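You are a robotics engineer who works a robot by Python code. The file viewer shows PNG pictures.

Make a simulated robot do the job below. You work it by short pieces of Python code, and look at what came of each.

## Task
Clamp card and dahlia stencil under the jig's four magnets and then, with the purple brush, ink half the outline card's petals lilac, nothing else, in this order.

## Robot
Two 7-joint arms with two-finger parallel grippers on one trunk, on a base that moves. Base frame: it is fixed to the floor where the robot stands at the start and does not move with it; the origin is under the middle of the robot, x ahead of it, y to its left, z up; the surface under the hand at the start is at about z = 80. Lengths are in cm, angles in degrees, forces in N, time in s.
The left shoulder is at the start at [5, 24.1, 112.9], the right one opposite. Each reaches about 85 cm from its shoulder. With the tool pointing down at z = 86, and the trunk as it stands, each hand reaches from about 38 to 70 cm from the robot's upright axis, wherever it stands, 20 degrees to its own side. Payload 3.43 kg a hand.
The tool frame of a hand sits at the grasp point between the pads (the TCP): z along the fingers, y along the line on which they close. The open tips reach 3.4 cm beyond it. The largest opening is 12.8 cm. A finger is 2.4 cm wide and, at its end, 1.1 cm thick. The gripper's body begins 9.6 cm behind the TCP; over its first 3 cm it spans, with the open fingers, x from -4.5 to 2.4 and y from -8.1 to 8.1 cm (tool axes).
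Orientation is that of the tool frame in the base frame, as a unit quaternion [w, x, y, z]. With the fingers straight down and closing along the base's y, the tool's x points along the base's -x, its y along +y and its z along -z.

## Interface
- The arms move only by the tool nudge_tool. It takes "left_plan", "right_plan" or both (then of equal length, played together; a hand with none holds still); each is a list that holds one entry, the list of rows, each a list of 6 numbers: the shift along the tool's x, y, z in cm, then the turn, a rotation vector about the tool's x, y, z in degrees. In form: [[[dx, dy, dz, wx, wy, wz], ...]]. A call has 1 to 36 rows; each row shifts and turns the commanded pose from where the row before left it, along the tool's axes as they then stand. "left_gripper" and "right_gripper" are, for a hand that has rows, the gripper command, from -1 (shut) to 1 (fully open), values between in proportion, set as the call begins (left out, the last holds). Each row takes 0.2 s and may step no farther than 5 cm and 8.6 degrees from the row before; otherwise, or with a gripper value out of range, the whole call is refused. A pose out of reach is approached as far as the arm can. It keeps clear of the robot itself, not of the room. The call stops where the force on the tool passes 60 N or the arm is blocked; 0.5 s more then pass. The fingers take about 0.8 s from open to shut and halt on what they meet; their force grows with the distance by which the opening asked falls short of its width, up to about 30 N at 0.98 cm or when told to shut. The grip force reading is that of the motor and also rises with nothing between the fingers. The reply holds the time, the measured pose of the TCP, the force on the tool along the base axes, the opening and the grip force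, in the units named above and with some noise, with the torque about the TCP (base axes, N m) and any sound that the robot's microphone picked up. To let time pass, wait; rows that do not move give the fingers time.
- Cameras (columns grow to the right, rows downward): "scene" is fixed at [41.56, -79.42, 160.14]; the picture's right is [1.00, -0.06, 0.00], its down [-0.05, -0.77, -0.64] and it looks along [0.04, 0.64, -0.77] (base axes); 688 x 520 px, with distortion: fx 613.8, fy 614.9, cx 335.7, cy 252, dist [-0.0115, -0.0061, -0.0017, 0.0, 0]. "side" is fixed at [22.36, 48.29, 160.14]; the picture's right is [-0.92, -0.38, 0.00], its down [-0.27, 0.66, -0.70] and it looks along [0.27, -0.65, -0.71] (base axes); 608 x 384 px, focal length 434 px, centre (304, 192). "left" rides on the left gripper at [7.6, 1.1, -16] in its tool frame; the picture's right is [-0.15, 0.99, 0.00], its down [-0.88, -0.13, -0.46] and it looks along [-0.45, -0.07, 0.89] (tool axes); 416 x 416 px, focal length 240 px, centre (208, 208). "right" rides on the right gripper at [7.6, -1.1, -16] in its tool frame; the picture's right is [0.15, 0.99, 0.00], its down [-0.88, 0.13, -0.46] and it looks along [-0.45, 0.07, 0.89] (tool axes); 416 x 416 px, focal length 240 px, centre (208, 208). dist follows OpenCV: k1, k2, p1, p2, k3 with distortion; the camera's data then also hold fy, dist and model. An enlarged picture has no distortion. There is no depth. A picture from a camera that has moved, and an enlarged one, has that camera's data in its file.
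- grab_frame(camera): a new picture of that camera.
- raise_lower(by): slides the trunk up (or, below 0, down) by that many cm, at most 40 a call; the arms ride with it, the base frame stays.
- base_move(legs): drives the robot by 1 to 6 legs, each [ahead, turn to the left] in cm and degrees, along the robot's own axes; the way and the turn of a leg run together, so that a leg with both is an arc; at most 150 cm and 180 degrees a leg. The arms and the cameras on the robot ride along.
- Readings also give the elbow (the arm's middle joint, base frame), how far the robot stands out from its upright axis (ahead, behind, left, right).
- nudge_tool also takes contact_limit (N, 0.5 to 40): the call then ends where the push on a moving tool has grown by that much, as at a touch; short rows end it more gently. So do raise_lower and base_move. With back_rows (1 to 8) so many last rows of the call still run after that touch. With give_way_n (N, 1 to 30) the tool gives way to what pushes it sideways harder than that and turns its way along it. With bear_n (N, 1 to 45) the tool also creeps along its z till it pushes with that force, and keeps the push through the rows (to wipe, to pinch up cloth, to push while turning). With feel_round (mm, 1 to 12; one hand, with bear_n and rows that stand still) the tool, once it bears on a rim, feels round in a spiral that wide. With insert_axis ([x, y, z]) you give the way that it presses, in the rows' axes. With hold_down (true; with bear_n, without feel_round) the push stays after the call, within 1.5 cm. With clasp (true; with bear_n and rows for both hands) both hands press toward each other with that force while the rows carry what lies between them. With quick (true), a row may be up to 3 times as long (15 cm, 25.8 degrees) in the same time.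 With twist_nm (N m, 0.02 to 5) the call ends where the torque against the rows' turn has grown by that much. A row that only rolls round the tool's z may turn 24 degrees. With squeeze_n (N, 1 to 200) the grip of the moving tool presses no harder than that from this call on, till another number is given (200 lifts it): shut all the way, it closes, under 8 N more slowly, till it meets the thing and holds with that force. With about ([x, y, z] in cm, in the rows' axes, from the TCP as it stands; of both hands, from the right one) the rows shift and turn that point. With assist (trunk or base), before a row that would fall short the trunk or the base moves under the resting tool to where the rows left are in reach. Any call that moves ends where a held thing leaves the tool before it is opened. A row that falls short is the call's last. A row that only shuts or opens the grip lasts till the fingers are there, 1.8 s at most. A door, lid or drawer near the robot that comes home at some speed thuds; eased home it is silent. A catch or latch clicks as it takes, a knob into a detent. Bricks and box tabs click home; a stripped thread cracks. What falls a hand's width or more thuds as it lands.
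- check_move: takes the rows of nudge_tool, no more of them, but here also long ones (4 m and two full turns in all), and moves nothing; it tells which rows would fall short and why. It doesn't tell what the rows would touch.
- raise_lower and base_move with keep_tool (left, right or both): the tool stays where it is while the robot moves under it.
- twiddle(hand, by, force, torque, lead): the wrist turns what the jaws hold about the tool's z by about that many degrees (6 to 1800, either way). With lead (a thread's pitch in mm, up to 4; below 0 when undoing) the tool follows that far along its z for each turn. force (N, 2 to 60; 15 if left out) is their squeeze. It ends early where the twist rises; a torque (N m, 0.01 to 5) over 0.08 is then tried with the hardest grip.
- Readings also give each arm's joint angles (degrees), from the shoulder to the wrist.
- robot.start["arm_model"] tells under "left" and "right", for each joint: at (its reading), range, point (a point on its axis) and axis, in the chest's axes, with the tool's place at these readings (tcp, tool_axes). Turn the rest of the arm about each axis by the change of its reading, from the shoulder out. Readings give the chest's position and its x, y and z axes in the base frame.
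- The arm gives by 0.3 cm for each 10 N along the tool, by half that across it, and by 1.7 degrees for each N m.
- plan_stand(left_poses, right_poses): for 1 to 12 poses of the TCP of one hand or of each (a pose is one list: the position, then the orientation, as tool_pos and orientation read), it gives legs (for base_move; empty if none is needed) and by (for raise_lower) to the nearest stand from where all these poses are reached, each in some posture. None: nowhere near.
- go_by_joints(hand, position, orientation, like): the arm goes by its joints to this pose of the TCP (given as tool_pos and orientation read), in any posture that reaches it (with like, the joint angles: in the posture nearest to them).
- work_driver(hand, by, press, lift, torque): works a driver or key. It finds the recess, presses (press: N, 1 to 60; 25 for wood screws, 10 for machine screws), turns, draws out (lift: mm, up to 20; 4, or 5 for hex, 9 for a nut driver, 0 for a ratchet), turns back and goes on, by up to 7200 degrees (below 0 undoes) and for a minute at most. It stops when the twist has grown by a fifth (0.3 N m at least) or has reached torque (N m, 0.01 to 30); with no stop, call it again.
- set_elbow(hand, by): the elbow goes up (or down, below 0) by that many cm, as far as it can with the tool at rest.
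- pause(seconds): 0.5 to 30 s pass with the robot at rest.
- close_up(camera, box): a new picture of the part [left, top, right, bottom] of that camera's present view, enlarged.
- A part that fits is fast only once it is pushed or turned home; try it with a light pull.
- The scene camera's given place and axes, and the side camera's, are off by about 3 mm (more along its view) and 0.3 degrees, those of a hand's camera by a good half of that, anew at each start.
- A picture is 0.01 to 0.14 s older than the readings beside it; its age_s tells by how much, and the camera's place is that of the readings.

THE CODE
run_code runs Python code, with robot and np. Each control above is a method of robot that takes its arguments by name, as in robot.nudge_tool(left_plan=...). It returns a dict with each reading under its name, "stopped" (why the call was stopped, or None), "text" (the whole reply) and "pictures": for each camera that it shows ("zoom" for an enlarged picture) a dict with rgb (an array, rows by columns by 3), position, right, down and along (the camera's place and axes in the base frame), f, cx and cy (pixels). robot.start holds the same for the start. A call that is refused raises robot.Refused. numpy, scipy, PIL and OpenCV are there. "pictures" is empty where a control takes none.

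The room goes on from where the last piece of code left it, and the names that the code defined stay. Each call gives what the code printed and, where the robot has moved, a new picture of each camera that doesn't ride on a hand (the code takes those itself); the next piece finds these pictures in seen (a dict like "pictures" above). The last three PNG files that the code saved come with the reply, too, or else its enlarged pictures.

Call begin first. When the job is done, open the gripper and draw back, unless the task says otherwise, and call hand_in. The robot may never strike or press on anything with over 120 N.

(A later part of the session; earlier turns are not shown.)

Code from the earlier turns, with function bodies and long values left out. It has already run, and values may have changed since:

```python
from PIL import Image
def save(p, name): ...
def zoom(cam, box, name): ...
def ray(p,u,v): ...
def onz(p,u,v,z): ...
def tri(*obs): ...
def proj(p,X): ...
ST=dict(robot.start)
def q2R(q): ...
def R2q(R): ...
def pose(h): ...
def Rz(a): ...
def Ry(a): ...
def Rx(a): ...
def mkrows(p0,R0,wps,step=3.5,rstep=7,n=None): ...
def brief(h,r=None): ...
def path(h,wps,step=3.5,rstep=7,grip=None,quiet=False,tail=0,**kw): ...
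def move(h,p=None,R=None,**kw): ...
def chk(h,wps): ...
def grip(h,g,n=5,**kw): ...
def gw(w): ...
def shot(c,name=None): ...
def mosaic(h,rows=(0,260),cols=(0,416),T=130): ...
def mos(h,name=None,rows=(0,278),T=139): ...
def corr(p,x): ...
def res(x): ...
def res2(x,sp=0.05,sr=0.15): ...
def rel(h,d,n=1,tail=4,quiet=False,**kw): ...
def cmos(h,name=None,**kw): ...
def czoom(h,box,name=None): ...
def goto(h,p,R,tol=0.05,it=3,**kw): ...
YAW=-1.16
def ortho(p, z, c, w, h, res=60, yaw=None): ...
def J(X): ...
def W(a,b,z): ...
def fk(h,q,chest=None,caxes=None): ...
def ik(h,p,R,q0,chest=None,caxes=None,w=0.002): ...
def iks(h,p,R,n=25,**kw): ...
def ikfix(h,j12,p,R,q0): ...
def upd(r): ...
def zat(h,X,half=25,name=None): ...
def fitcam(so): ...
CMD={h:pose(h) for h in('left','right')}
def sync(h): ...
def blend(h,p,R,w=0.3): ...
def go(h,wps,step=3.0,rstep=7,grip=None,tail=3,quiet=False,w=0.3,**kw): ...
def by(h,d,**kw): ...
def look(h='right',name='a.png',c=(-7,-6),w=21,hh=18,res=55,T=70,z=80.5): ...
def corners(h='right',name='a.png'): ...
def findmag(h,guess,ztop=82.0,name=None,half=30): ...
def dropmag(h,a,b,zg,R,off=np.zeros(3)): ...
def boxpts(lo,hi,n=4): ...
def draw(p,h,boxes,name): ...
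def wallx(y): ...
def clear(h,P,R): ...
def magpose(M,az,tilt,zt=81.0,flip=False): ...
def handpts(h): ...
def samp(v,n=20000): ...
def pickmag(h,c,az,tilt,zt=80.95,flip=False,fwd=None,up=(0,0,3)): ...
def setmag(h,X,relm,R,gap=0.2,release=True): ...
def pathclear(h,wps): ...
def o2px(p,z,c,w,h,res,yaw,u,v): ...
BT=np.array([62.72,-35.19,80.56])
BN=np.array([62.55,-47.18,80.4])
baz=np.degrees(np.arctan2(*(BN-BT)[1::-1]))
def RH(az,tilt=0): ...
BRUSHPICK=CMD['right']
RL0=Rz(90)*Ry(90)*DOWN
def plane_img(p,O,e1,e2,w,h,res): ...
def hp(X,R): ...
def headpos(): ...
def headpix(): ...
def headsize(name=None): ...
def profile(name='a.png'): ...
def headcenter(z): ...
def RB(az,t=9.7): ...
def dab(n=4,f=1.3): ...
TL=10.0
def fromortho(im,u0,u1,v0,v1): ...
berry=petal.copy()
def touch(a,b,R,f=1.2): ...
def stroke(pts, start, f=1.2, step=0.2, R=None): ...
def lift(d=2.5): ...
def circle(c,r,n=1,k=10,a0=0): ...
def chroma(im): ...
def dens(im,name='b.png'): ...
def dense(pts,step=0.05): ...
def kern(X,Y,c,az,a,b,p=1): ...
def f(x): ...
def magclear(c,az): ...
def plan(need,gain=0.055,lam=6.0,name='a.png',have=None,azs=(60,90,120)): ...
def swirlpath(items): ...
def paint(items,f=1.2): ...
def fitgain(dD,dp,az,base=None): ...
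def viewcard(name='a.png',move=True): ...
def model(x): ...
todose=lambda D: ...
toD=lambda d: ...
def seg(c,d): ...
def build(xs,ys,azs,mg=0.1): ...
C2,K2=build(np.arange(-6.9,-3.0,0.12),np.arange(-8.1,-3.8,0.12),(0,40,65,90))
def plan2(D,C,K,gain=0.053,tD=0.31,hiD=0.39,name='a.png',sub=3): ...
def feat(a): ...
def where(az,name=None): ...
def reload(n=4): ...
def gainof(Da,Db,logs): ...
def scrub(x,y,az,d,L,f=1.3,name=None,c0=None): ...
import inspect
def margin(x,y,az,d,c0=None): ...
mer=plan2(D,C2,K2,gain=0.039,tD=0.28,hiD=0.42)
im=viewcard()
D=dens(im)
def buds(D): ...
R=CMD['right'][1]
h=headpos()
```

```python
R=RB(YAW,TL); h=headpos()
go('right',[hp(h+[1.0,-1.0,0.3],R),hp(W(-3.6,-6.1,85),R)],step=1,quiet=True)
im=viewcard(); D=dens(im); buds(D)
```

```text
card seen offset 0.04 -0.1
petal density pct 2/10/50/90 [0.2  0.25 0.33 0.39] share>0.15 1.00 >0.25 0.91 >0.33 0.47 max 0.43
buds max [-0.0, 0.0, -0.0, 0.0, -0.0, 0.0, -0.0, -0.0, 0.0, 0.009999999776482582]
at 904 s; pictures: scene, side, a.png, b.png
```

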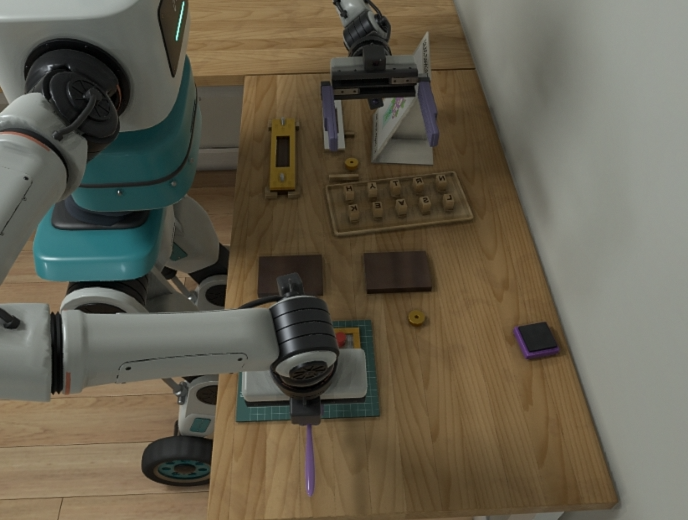

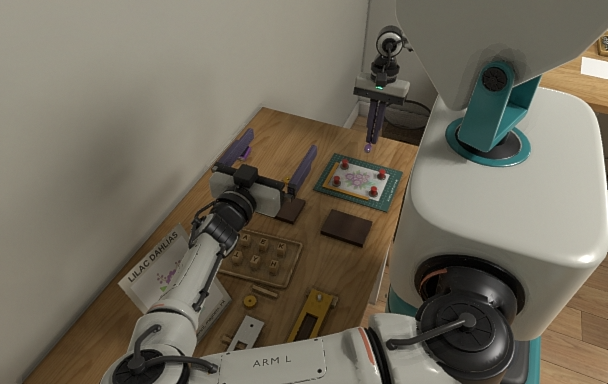

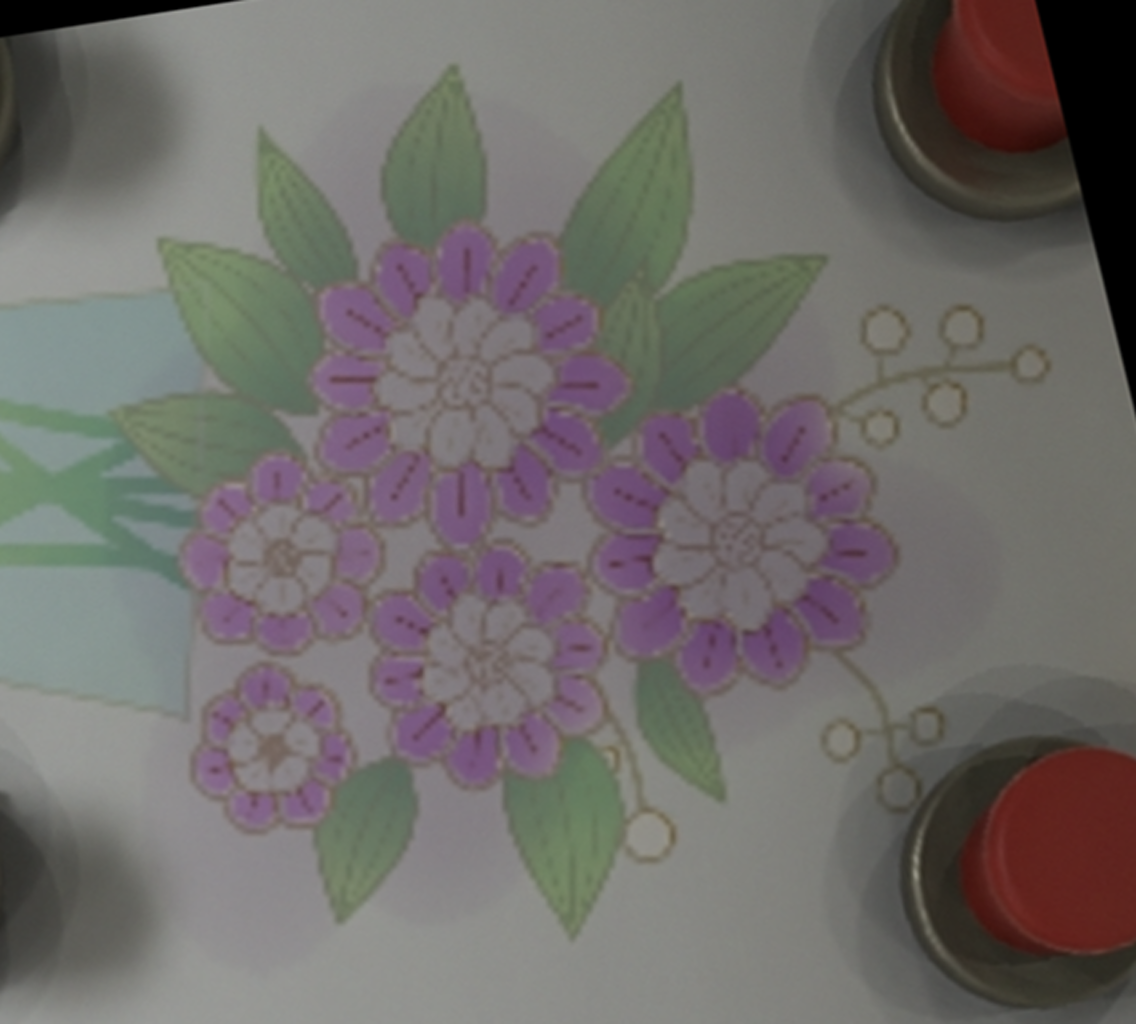

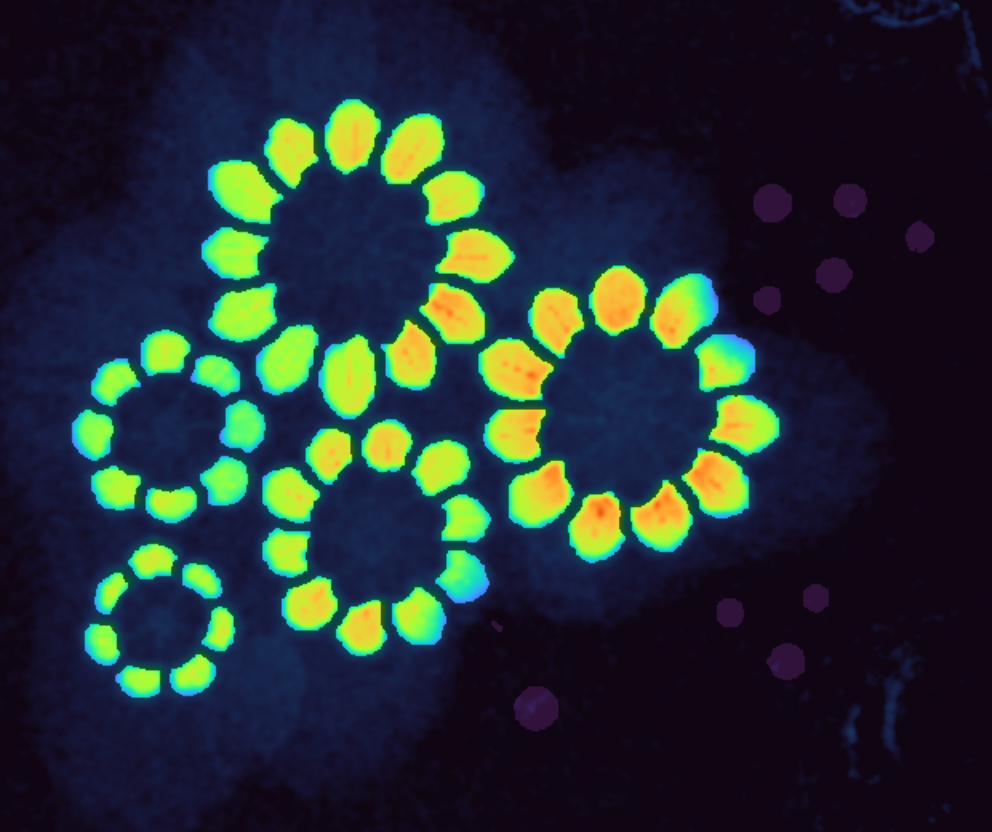

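```python
D9=D.copy()
print(chk('right',[hp(W(-6.2,-6.4,84),RB(65+YAW,TL)),hp(W(-6.2,-6.4,80.5),RB(65+YAW,TL)),hp(W(-8.5,-7.5,84),RB(90+YAW,TL)),hp(W(-7.9,-4.2,84),RB(90+YAW,TL))])['text'])
go('right',hp(W(-6.2,-6.5,84.5),RB(65+YAW,TL)),step=2,quiet=True)
scrub(-6.08,-6.5,65,45,2.0,c0=(-6.25,-6.4))
paint([(-8.6,-7.5,90,1.5),(-8.5,-5.8,90,2.5),(-8.0,-4.2,90,1.8)])
im=viewcard(); D=dens(im); buds(D)
```

```text
every row is in reach
every row is in reach
touch [-6.32 -6.52] 80.58 [0.12, 0.15, 0.97]
  head on card [-6.24 -6.43] offset [-0.06 -0.09] match 0.86
  at [-6.19 -6.57] 80.54 want [-6.25 -6.4 ] F [0.0, 0.0, 0.2] None
touch [-8.44 -7.59] 80.67 [-0.07, -0.09, 1.12]
  at [-8.39 -5.5 ] 80.63 want [-8.42 -5.57] F [0.3, -0.1, -0.3] None
  at [-7.93 -4.09] 80.58 want [-8.01 -4.12] F [0.8, -0.5, -0.7] None
card seen offset -0.06 -0.24
petal density pct 2/10/50/90 [0.22 0.28 0.35 0.4 ] share>0.15 1.00 >0.25 0.95 >0.33 0.72 max 0.44
buds max [0.0, 0.0, -0.0, 0.0, 0.0, 0.0, -0.0, 0.009999999776482582, 0.009999999776482582, 0.009999999776482582]
at 935 s; pictures: scene, side, a.png, b.png
```

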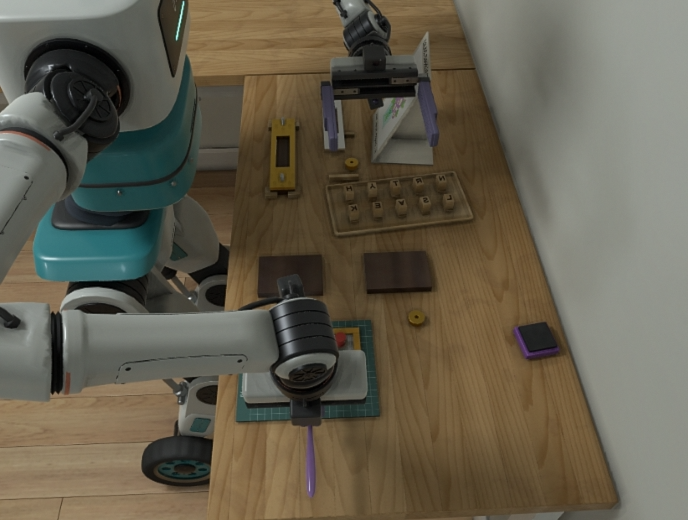

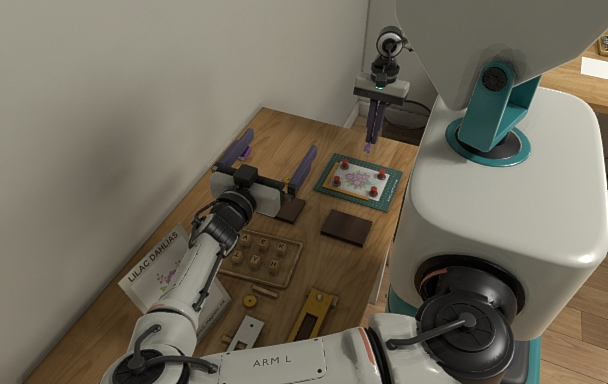

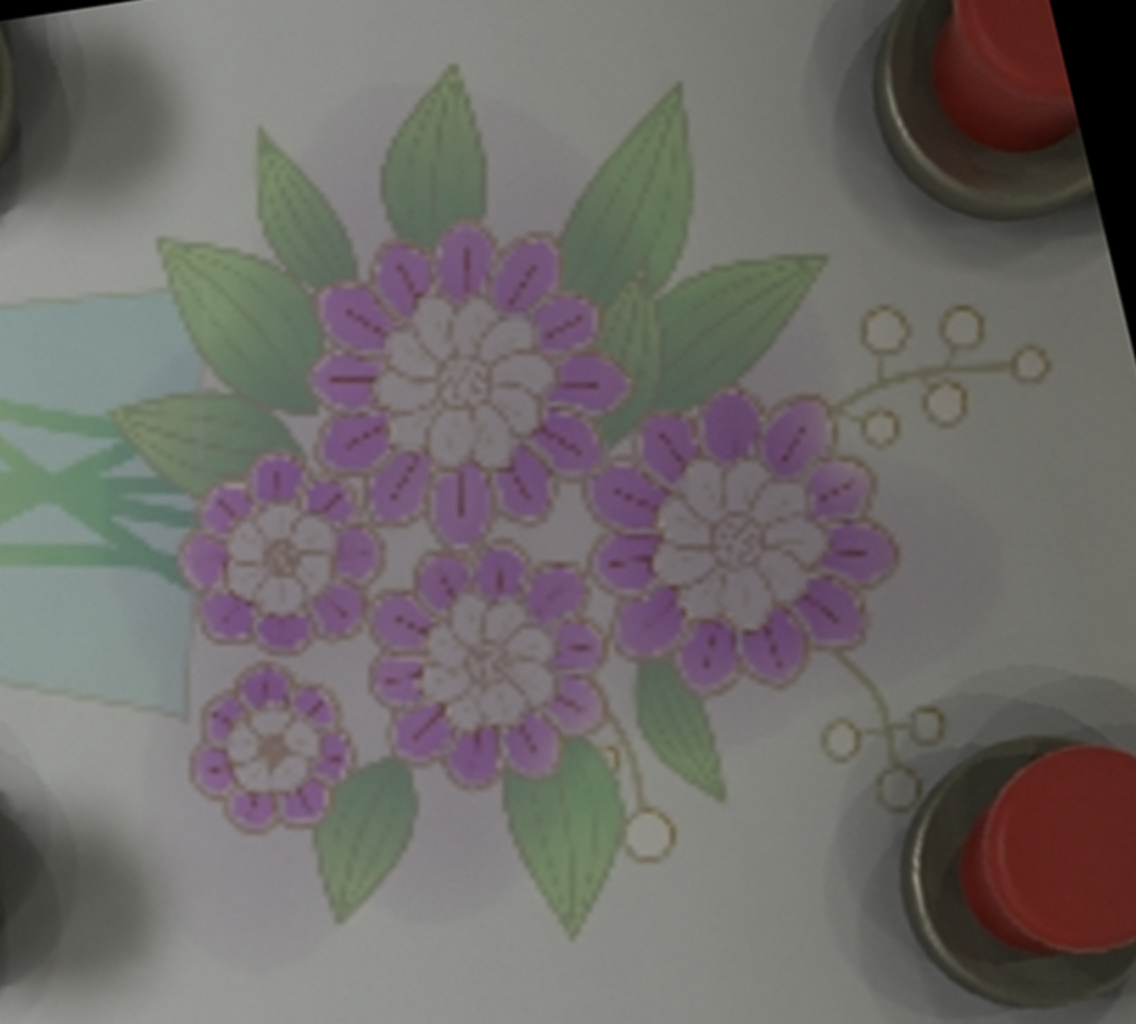

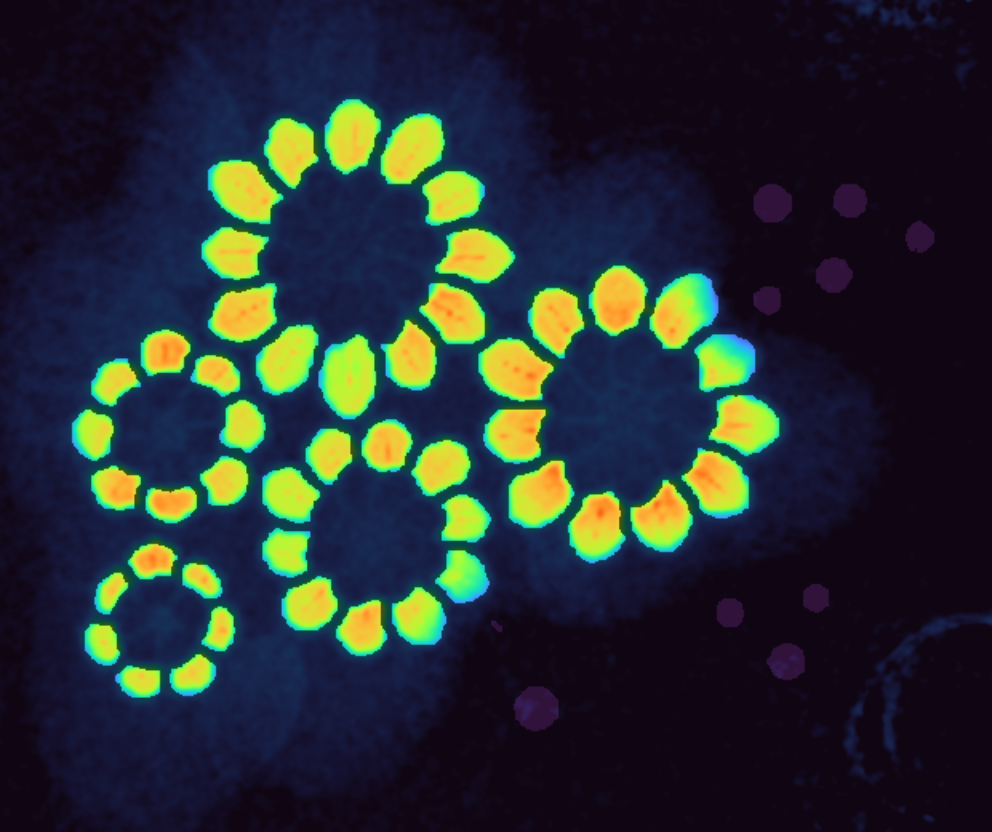

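```python
DF=D.copy(); imF=im.copy()
R=CMD['right'][1]; p=CMD['right'][0]
wps=[(p+[2,0,6],R),([52,-42,102],R)]
chk('right',wps); go('right',wps,step=2.5)
Rn=RH(-90)*Ry(10)
print(ST['text'])
```

```text
every row is in reach
right pos [ 52.15 -42.11 101.86] z [ 0.01  0.17 -0.98] y [ 1.   -0.02  0.  ] F [-0.7, -0.3, -0.2] w 0.45 gf 30.1 stop: None t 937.4
time_s: 937.4
left_tool_pos: [52.2, -10.85, 105.11]
left_orientation: [0.499, 0.502, 0.501, -0.498]
left_force: [1.0, 0.2, 0.4]
left_mean force: [-0.14, 0.09, -0.13]
left_ft_torque: [0.02, 0.0, 0.0]
left_gripper_width: 12.81
left_finger_force: 0.0
left_joint angles: [85.0, 32.8, -107.2, 103.7, 36.0, 24.5, 41.8]
left_elbow: [42.15, 39.12, 114.81]
right_tool_pos: [52.15, -42.11, 101.86]
right_orientation: [-0.06, 0.712, 0.697, 0.063]
right_force: [-0.7, -0.3, -0.2]
right_mean force: [0.12, 0.06, -0.12]
right_ft_torque: [-0.01, -0.01, 0.01]
right_gripper_width: 0.45
right_finger_force: 30.1
right_joint angles: [56.7, 71.1, -34.6, 96.6, -88.2, 110.3, -66.2]
right_elbow: [25.35, -52.97, 113.28]
right joints allow a turn about the tool's z of: [230.0, -100.0]
trunk travel left (down, up): [-35.0, 5.1]
robot x, y, heading: [10.21, -0.2, 0.0]
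stands out: [50.3, 28.0, 45.8, 59.5]
chest position: [10.13, -0.13, 117.87]
chest axes: [[1.0, 0.0, -0.0002], [0.0, 1.0, -0.0001], [0.0002, 0.0001, 1.0]]
at 937 s; pictures: scene, side
```

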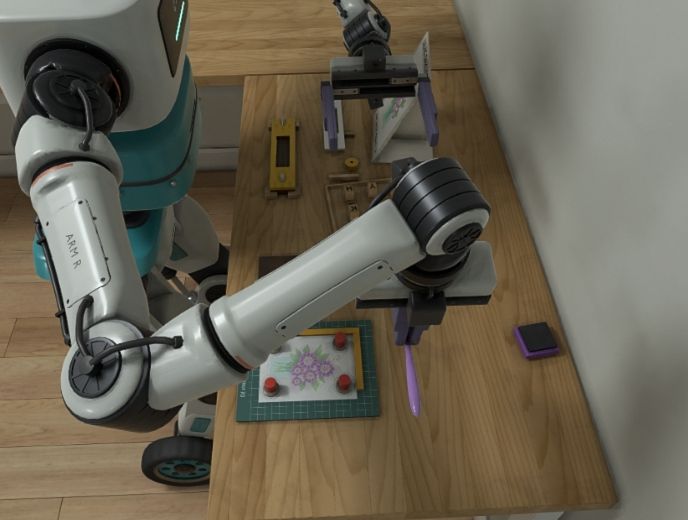

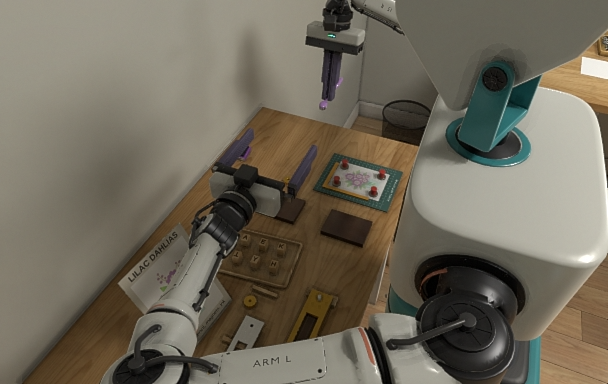

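```python
r=upd(robot.raise_lower(by=-6)); print(r['stopped']); sync('left'); sync('right')
print(pose('left')[0],pose('right')[0])
route=[([52,-36,101],RH(45)*Ry(10)),([52,-30,101],RH(0)*Ry(10)),([52,-30,102],RH(-45)*Ry(10)),([52.05,-30,102],Rn)]
chk('right',route)
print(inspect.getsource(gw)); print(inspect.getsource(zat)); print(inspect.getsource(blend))
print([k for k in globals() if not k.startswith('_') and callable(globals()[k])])
```

```text
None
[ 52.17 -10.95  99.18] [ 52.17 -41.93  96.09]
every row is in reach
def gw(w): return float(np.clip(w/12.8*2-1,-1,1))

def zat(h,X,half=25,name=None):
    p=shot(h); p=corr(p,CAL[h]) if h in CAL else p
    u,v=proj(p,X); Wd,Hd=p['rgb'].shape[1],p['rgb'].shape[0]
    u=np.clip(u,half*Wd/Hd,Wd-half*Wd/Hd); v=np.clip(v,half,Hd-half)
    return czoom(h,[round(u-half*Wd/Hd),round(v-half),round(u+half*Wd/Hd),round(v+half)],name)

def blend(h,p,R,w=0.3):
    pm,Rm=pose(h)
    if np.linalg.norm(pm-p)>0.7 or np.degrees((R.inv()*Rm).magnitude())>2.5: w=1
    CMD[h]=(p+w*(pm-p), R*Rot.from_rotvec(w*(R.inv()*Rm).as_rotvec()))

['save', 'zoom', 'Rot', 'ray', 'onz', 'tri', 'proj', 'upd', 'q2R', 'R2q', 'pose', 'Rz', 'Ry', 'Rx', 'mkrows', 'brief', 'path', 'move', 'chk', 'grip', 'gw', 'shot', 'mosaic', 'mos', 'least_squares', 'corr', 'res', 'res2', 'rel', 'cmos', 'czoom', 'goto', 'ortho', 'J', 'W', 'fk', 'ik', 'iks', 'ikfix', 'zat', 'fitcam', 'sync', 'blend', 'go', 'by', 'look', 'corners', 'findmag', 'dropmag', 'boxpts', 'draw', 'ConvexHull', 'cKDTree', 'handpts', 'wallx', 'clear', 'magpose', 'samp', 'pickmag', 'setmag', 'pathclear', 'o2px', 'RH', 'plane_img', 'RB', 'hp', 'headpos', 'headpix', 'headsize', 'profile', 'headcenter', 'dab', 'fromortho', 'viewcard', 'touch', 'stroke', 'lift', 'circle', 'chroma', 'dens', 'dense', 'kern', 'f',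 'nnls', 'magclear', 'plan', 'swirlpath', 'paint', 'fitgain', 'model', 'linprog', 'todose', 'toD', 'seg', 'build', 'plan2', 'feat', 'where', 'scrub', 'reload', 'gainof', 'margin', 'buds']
at 939 s; pictures: scene, side
```

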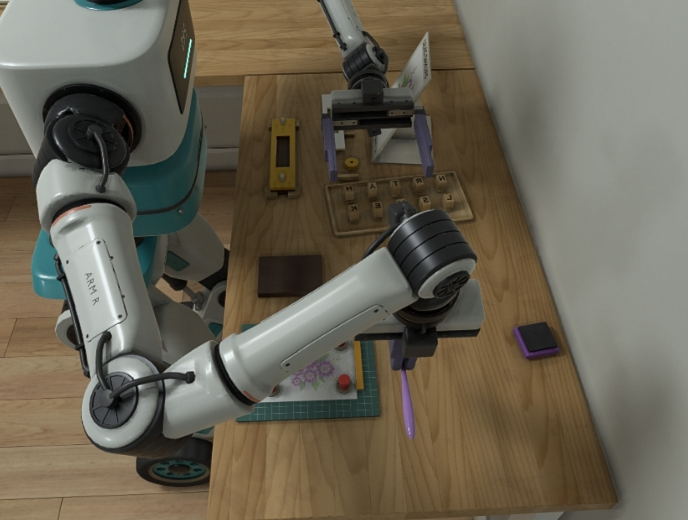

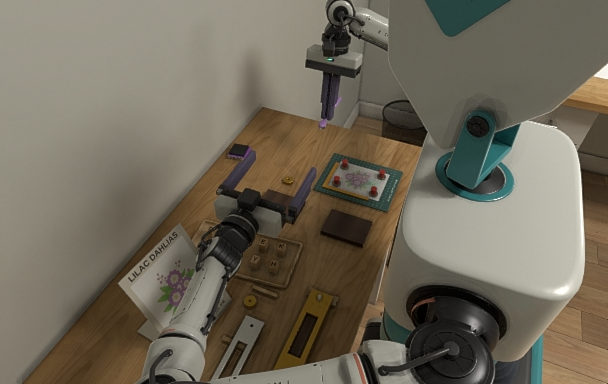

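```python
go('right',route+[([52.05,-27.3,101.97],Rn)],step=2.5)
grip('left',gw(3.6))
print(pose('left')[0],pose('left')[1].as_matrix().round(3))
a=zat('scene',[52,-20,99],half=55); b=zat('side',[52,-20,99],half=45); c=shot('left'); d=shot('right')
save(a,'a.png'); save(b,'b.png'); Image.fromarray(np.hstack([c['rgb'],d['rgb']])).resize((1664,832)).save('c.png')
```

```text
right pos [ 51.96 -27.24 101.85] z [ 0.   -0.17 -0.98] y [-1.   -0.01  0.  ] F [0.3, 0.5, 0.7] w 0.45 gf 30.2 stop: None t 945.4
left pos [ 52.15 -10.97  99.14] z [-0.   -1.   -0.01] y [ 1. -0.  0.] F [-1.0, 0.3, 0.9] w 3.66 gf 0.1 stop: None t 947.4
[ 52.15 -10.97  99.14] [[ 0.    1.   -0.  ]
 [ 0.01 -0.   -1.  ]
 [-1.    0.   -0.01]]
at 947 s; pictures: scene, side, a.png, b.png, c.png
```

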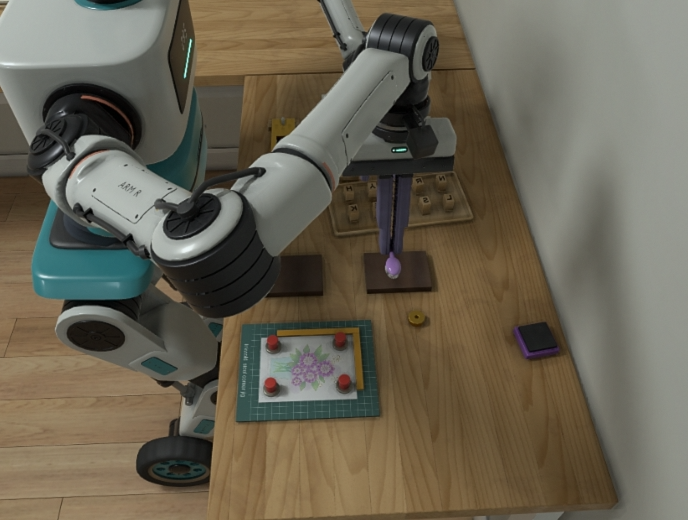

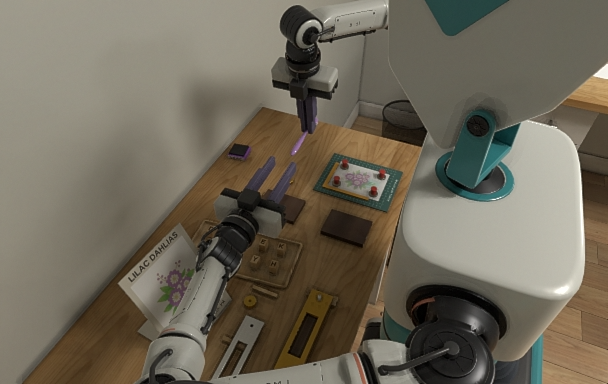

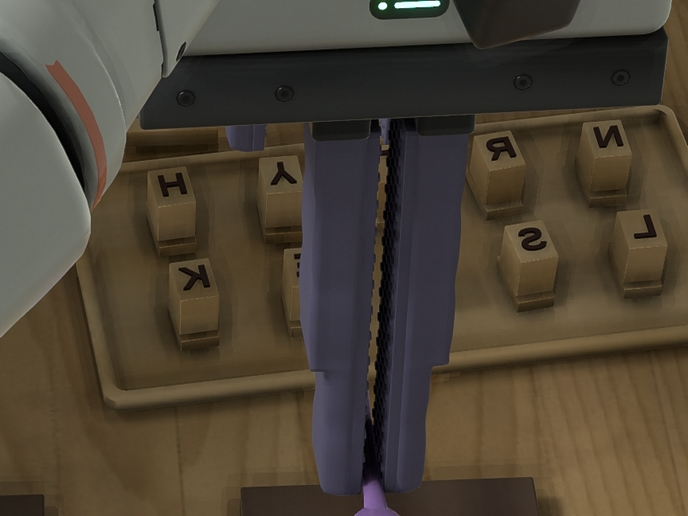

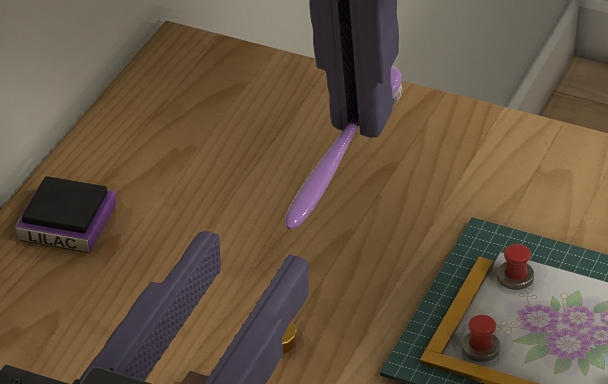

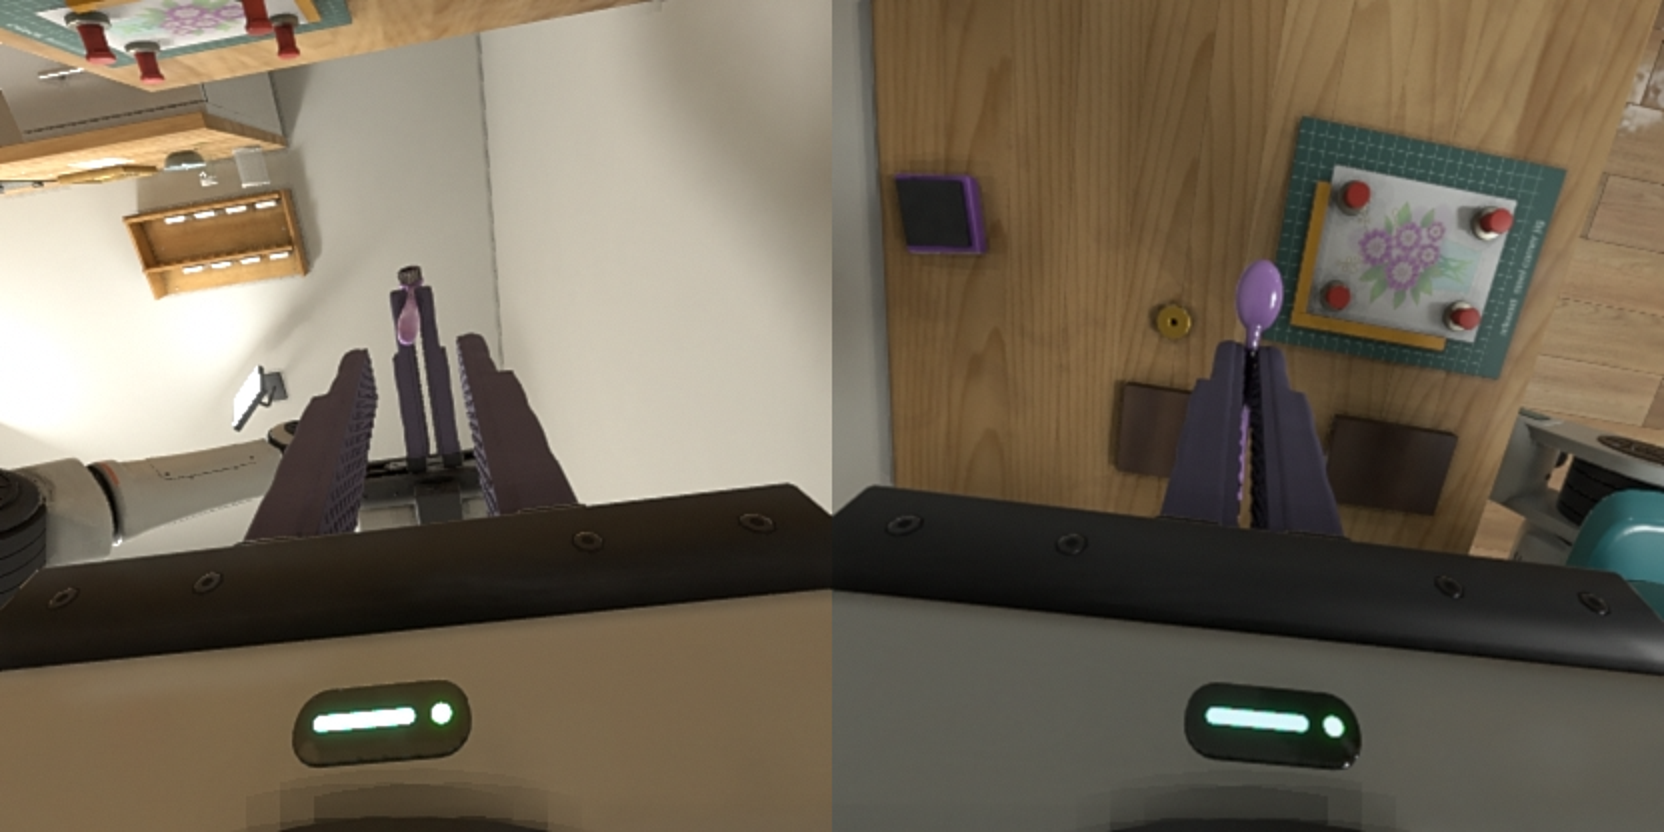

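```python
zl=zat('left',[52,-18,99.1],half=40,name='a.png'); zs=zat('side',[52,-22,99.1],half=32,name='b.png')
for X in ([52.1,-17.6,99.1],[52.05,-27.8,99.1]):
    print(proj(zl,X),proj(zs,X))
```

```text
[213.25 211.35] [253.84 261.52]
[211.97  89.27] [359.47 103.33]
at 947 s; pictures: a.png, b.png
```

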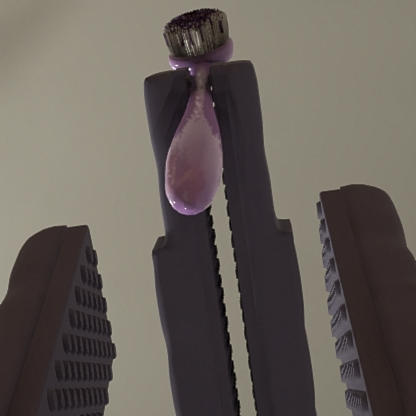

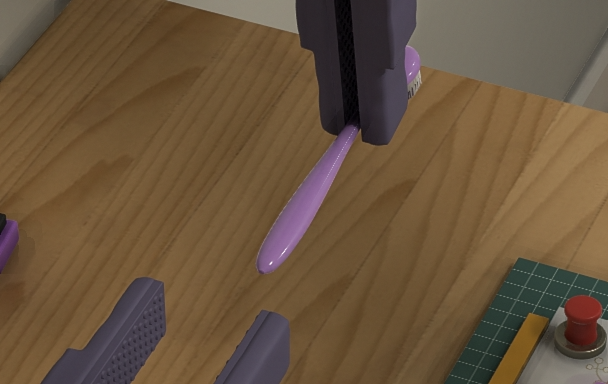

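```python
T,e=tri((zl,189,206),(zs,264,269)); print(T,e)
N,e=tri((zl,202,92),(zs,351,131)); print(N,e)
d=(N-T)/np.linalg.norm(N-T); print(d, np.degrees(np.arctan2(d[1],d[0])), np.degrees(np.arcsin(d[2])))
print(pose('right')[0], headpos())
```

```text
[ 51.67 -17.55  98.92] [0.01, 0.01]
[ 51.84 -26.4   98.82] [0.0, 0.0]
[ 0.02 -1.   -0.01] -88.91468989732991 -0.6404861362470032
[ 51.96 -27.24 101.85] [ 52.03 -31.11  97.77]
at 947 s; pictures: none, as the robot has not moved
```

```python
RLd=Rz(1.0)*RL0*Rz(-179.9)
go('left',([51.58,-11,98.95],RLd),step=1)
go('left',([51.7,-18.25,98.95],RLd),step=1,contact_limit=3)
upd(robot.pause(seconds=0.5)); print(pose('left')[0])
zl=zat('left',[51.7,-20,99],half=50,name='a.png'); zs=zat('side',[52,-22,99.1],half=32,name='b.png')
```

```text
left pos [ 51.69 -10.79  98.76] z [ 0.02 -1.    0.  ] y [1.   0.02 0.  ] F [-0.5, -0.7, -0.9] w 3.66 gf 0.1 stop: None t 948.3
left pos [ 51.53 -18.15  99.  ] z [ 0.02 -1.    0.  ] y [1.   0.02 0.  ] F [0.2, 0.0, -0.1] w 3.66 gf 0.0 stop: None t 951.9
[ 51.53 -18.13  98.99]
at 952 s; pictures: scene, side, a.png, b.png
```

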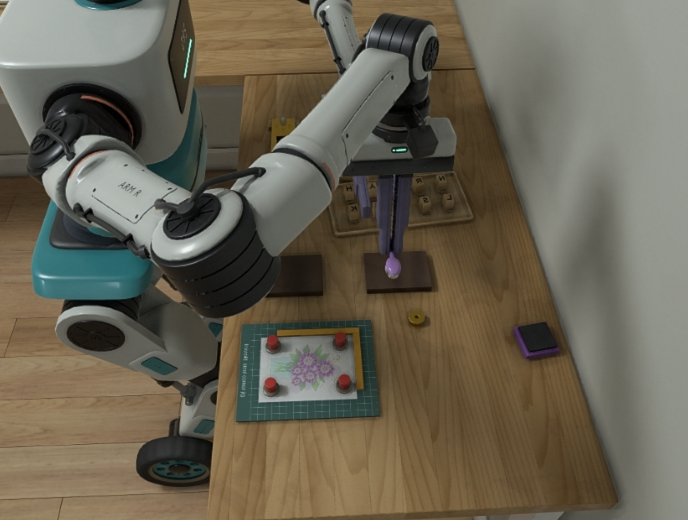

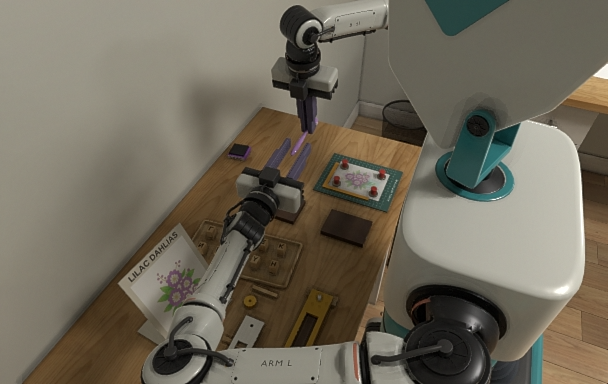

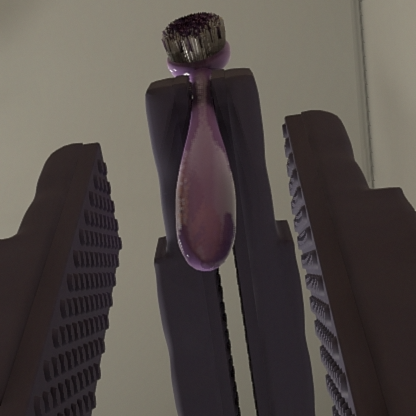

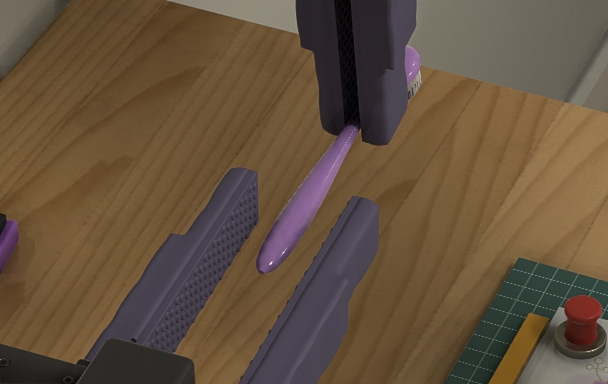

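```python
by('left',[0.14,-0.1,0],step=0.3)
grip('left',gw(1.8),n=4)
grip('left',-1,n=8,squeeze_n=22)
upd(robot.pause(seconds=0.6)); print(ST['left_gripper_width'],ST['left_finger_force'],ST['left_force'],ST['right_force'])
zl=zat('left',[51.7,-20,99],half=50,name='a.png'); zs=zat('side',[52,-22,99.1],half=32,name='b.png')
```

```text
left pos [ 51.82 -18.27  99.07] z [ 0.02 -1.    0.  ] y [1.   0.02 0.  ] F [-0.9, 0.2, 0.1] w 3.66 gf 0.0 stop: None t 953.3
left pos [ 51.82 -18.27  99.07] z [ 0.02 -1.    0.  ] y [1.   0.02 0.  ] F [-0.3, -1.3, 0.4] w 1.83 gf 0.0 stop: None t 954.7
left pos [ 51.8  -18.27  99.07] z [ 0.02 -1.    0.  ] y [1.   0.02 0.  ] F [-0.2, 0.8, 0.3] w 1.09 gf 17.8 stop: None t 957.3
1.09 17.5 [-0.5, 0.0, 0.8] [0.5, 0.5, 0.0]
at 958 s; pictures: scene, side, a.png, b.png
```

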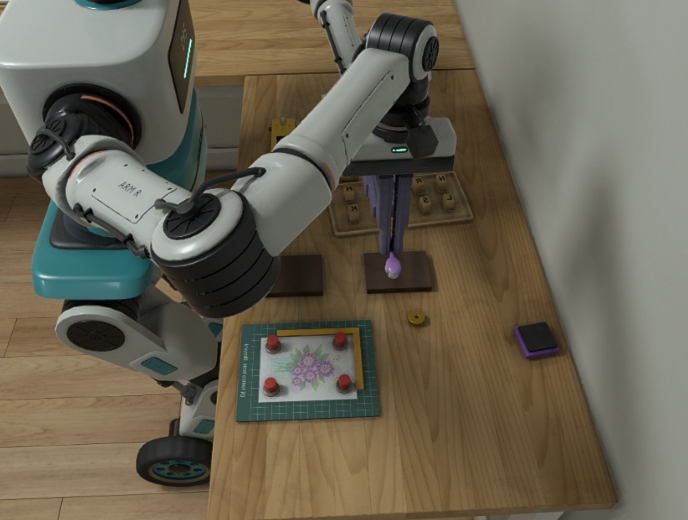

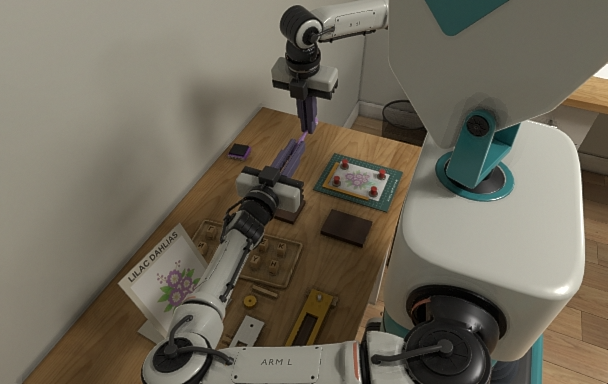

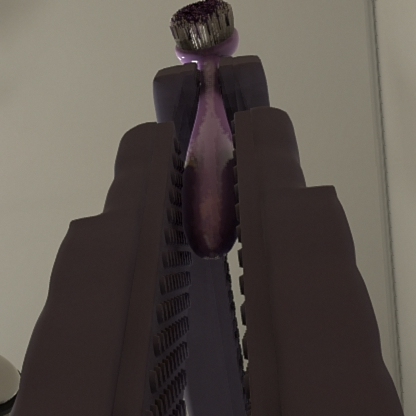

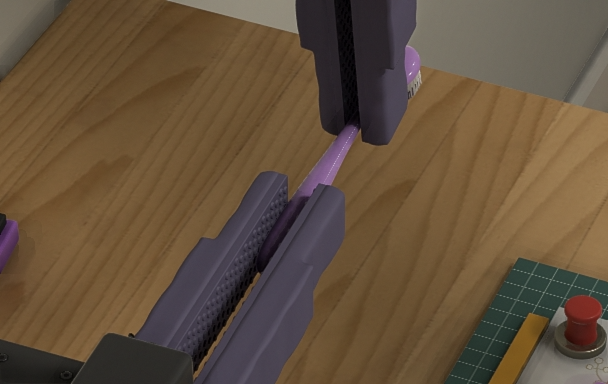

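```python
grip('right',gw(3.0),n=6)
by('right',[0,0.5,4],step=1)
pl=CMD['left'][0].copy(); Rl=Rz(1.0)*RL0
wps=[(pl,Rl*Rz(-135)),(pl,Rl*Rz(-90)),(pl,Rl*Rz(-45)),(pl,Rl)]
r=chk('left',wps)
if r['text']=='every row is in reach': go('left',wps,rstep=6)
print(ST['left_gripper_width'],ST['left_joint angles'],ST['left_elbow'])
zl=zat('left',[51.7,-22,99],half=60,name='a.png'); zs=zat('side',[52,-24,99.1],half=32,name='b.png')
```

```text
right pos [ 51.97 -27.25 101.85] z [ 0.   -0.17 -0.98] y [-1.   -0.01  0.  ] F [-0.1, 0.3, 0.0] w 2.99 gf 0.0 stop: None t 959.7
right pos [ 51.9  -26.73 105.89] z [ 0.   -0.18 -0.98] y [-1.   -0.01 -0.  ] F [-0.9, -0.1, -0.7] w 2.99 gf 0.1 stop: None t 961.4
every row is in reach
left pos [ 51.85 -18.34  99.1 ] z [ 0.02 -1.   -0.  ] y [-1.   -0.02  0.  ] F [-0.3, 0.0, -0.3] w 1.09 gf 18.2 stop: None t 968.5
1.09 [60.1, 21.1, -77.3, 98.5, -44.2, 16.5, -72.2] [41.04, 33.37, 97.7]
at 969 s; pictures: scene, side, a.png, b.png
```

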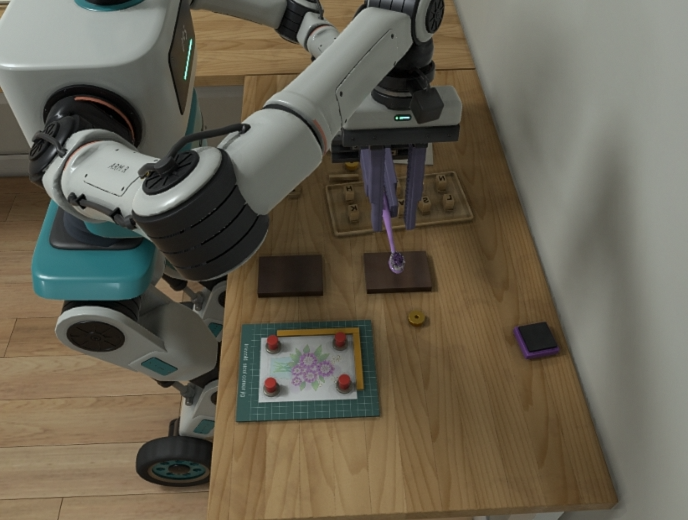

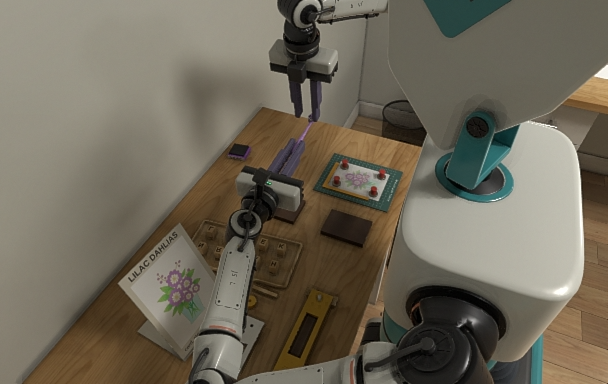

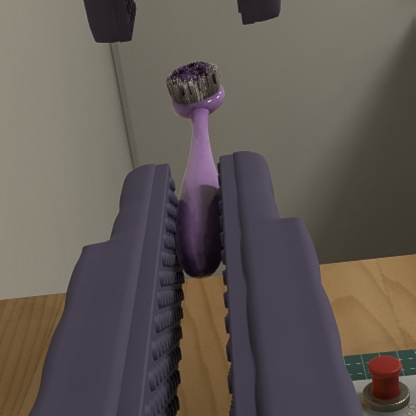

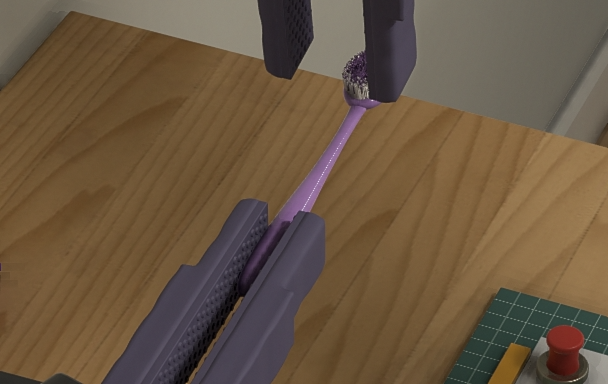

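```python
N,e=tri((zl,200,111),(zs,360,108)); print(N,e)
T,e=tri((zl,202,270),(zs,243,289)); print(T,e)
d=(N-T)/np.linalg.norm(N-T); print(d, np.degrees(np.arctan2(d[1],d[0])), np.degrees(np.arcsin(d[2])),np.linalg.norm(N-T))
print(BRUSHPICK[0],BRUSHPICK[1].as_matrix().round(3),BT,BN,baz)
zc=zat('scene',[52,-27,99.1],half=40,name='a.png')
print(proj(zc,N),proj(zc,T),proj(zc,(N+T)/2))
```

```text
[ 51.89 -29.15  99.5 ] [0.09, 0.09]
[ 51.68 -17.33  99.55] [0.02, 0.02]
[ 0.02 -1.   -0.  ] -88.97390499005489 -0.2507533534548921 11.830405593073428
[ 62.63 -41.37  83.49] [[-0.02 -1.    0.  ]
 [-1.    0.02  0.  ]
 [-0.   -0.   -1.  ]] [ 62.72 -35.19  80.56] [ 62.55 -47.18  80.4 ] -90.81231275243586
[352.99 326.28] [276.44 -88.26] [312.97 109.59]
at 969 s; pictures: a.png
```

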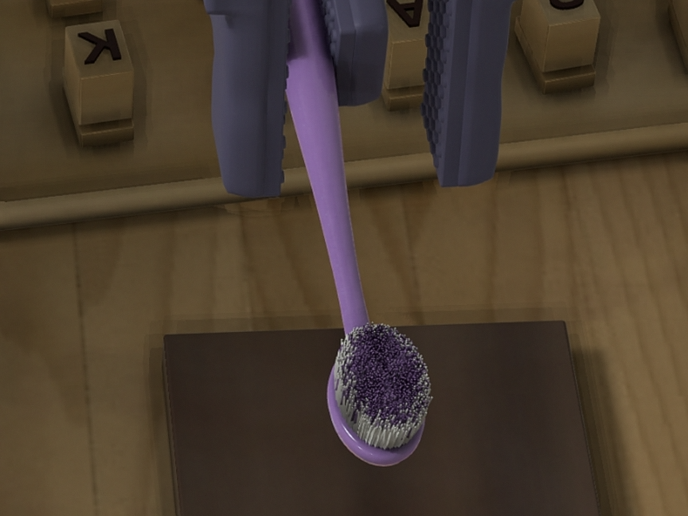

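```python
Rv=RH(-89.0)
go('right',([51.8,-24.1,106.2],Rv),step=1.5)
go('right',([51.8,-24.1,102.25],Rv),step=0.8,contact_limit=2.5)
zl=zat('left',[51.7,-22,99],half=60,name='a.png'); zs=zat('side',[52,-24,99.1],half=32,name='b.png'); zr=zat('right',[51.8,-26,99.3],half=60,name='c.png')
```

```text
right pos [ 51.77 -24.1  106.27] z [ 0. -0. -1.] y [-1.   -0.02 -0.  ] F [-0.6, 0.8, -0.4] w 2.99 gf 0.0 stop: None t 969.6
right pos [ 51.63 -24.1  102.2 ] z [ 0.  0. -1.] y [-1.   -0.02  0.  ] F [0.7, 0.0, -0.8] w 2.99 gf 0.1 stop: None t 972.0
at 972 s; pictures: scene, side, a.png, b.png, c.png
```

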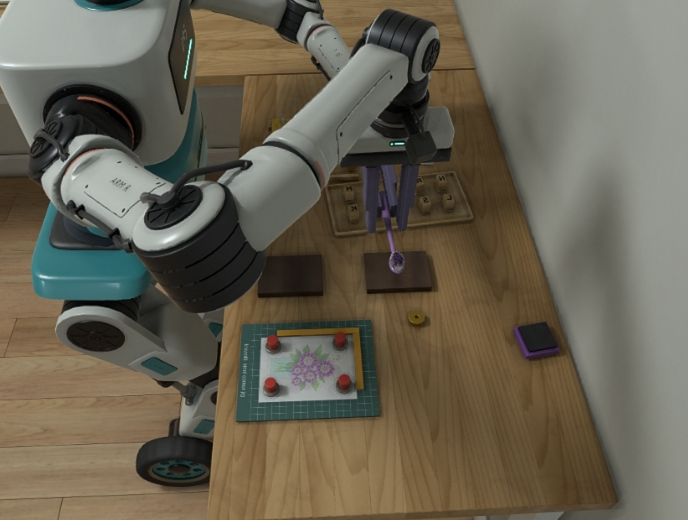

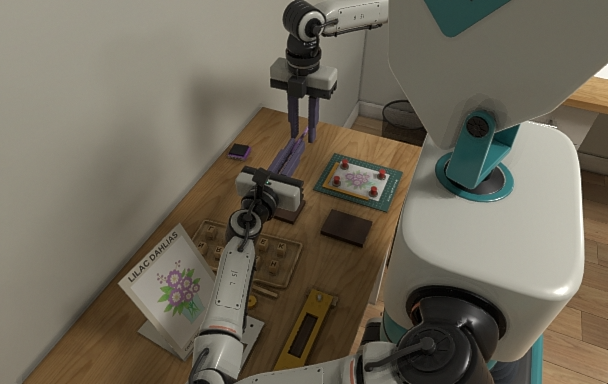

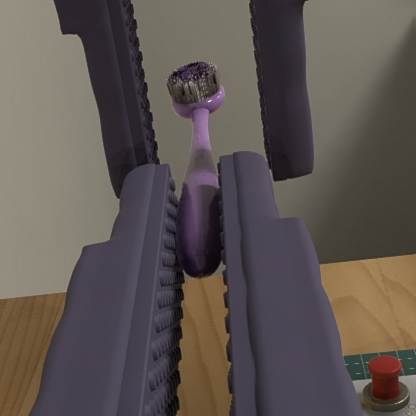

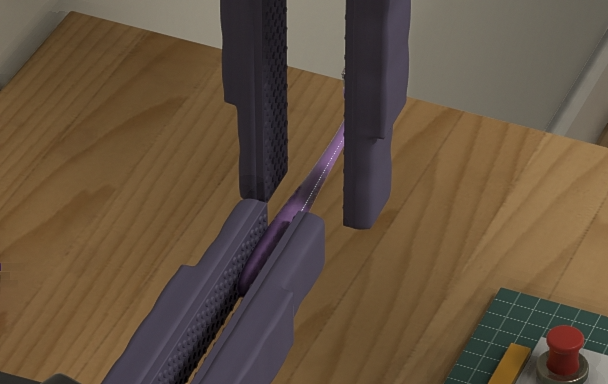

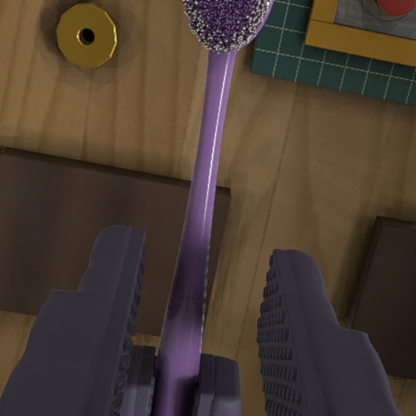

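```python
go('right',([51.93,-24.1,102.17],Rv),step=0.3)
grip('right',gw(1.7),n=4)
grip('right',-1,n=8,squeeze_n=18)
upd(robot.pause(seconds=0.6)); print(ST['right_gripper_width'],ST['right_finger_force'],ST['left_mean force'],ST['right_mean force'])
zl=zat('left',[51.7,-22,99],half=60,name='a.png'); zs=zat('side',[52,-24,99.1],half=32,name='b.png'); zr=zat('right',[51.8,-26,99.3],half=60,name='c.png')
```

```text
right pos [ 51.75 -24.14 102.26] z [ 0.  0. -1.] y [-1.   -0.02  0.  ] F [-0.1, 0.2, 0.0] w 2.99 gf 0.0 stop: None t 972.9
right pos [ 51.74 -24.14 102.25] z [ 0.  0. -1.] y [-1.   -0.01  0.  ] F [-0.8, -0.7, 0.5] w 1.68 gf 0.1 stop: None t 974.1
right pos [ 51.77 -24.   102.12] z [-0. -0. -1.] y [-1.   -0.01  0.  ] F [2.5, 0.2, 0.4] w 0.85 gf 19.4 stop: None t 976.5
0.85 19.4 [-2.67, -0.15, 0.38] [2.76, -0.27, 0.1]
at 977 s; pictures: scene, side, a.png, b.png, c.png
```

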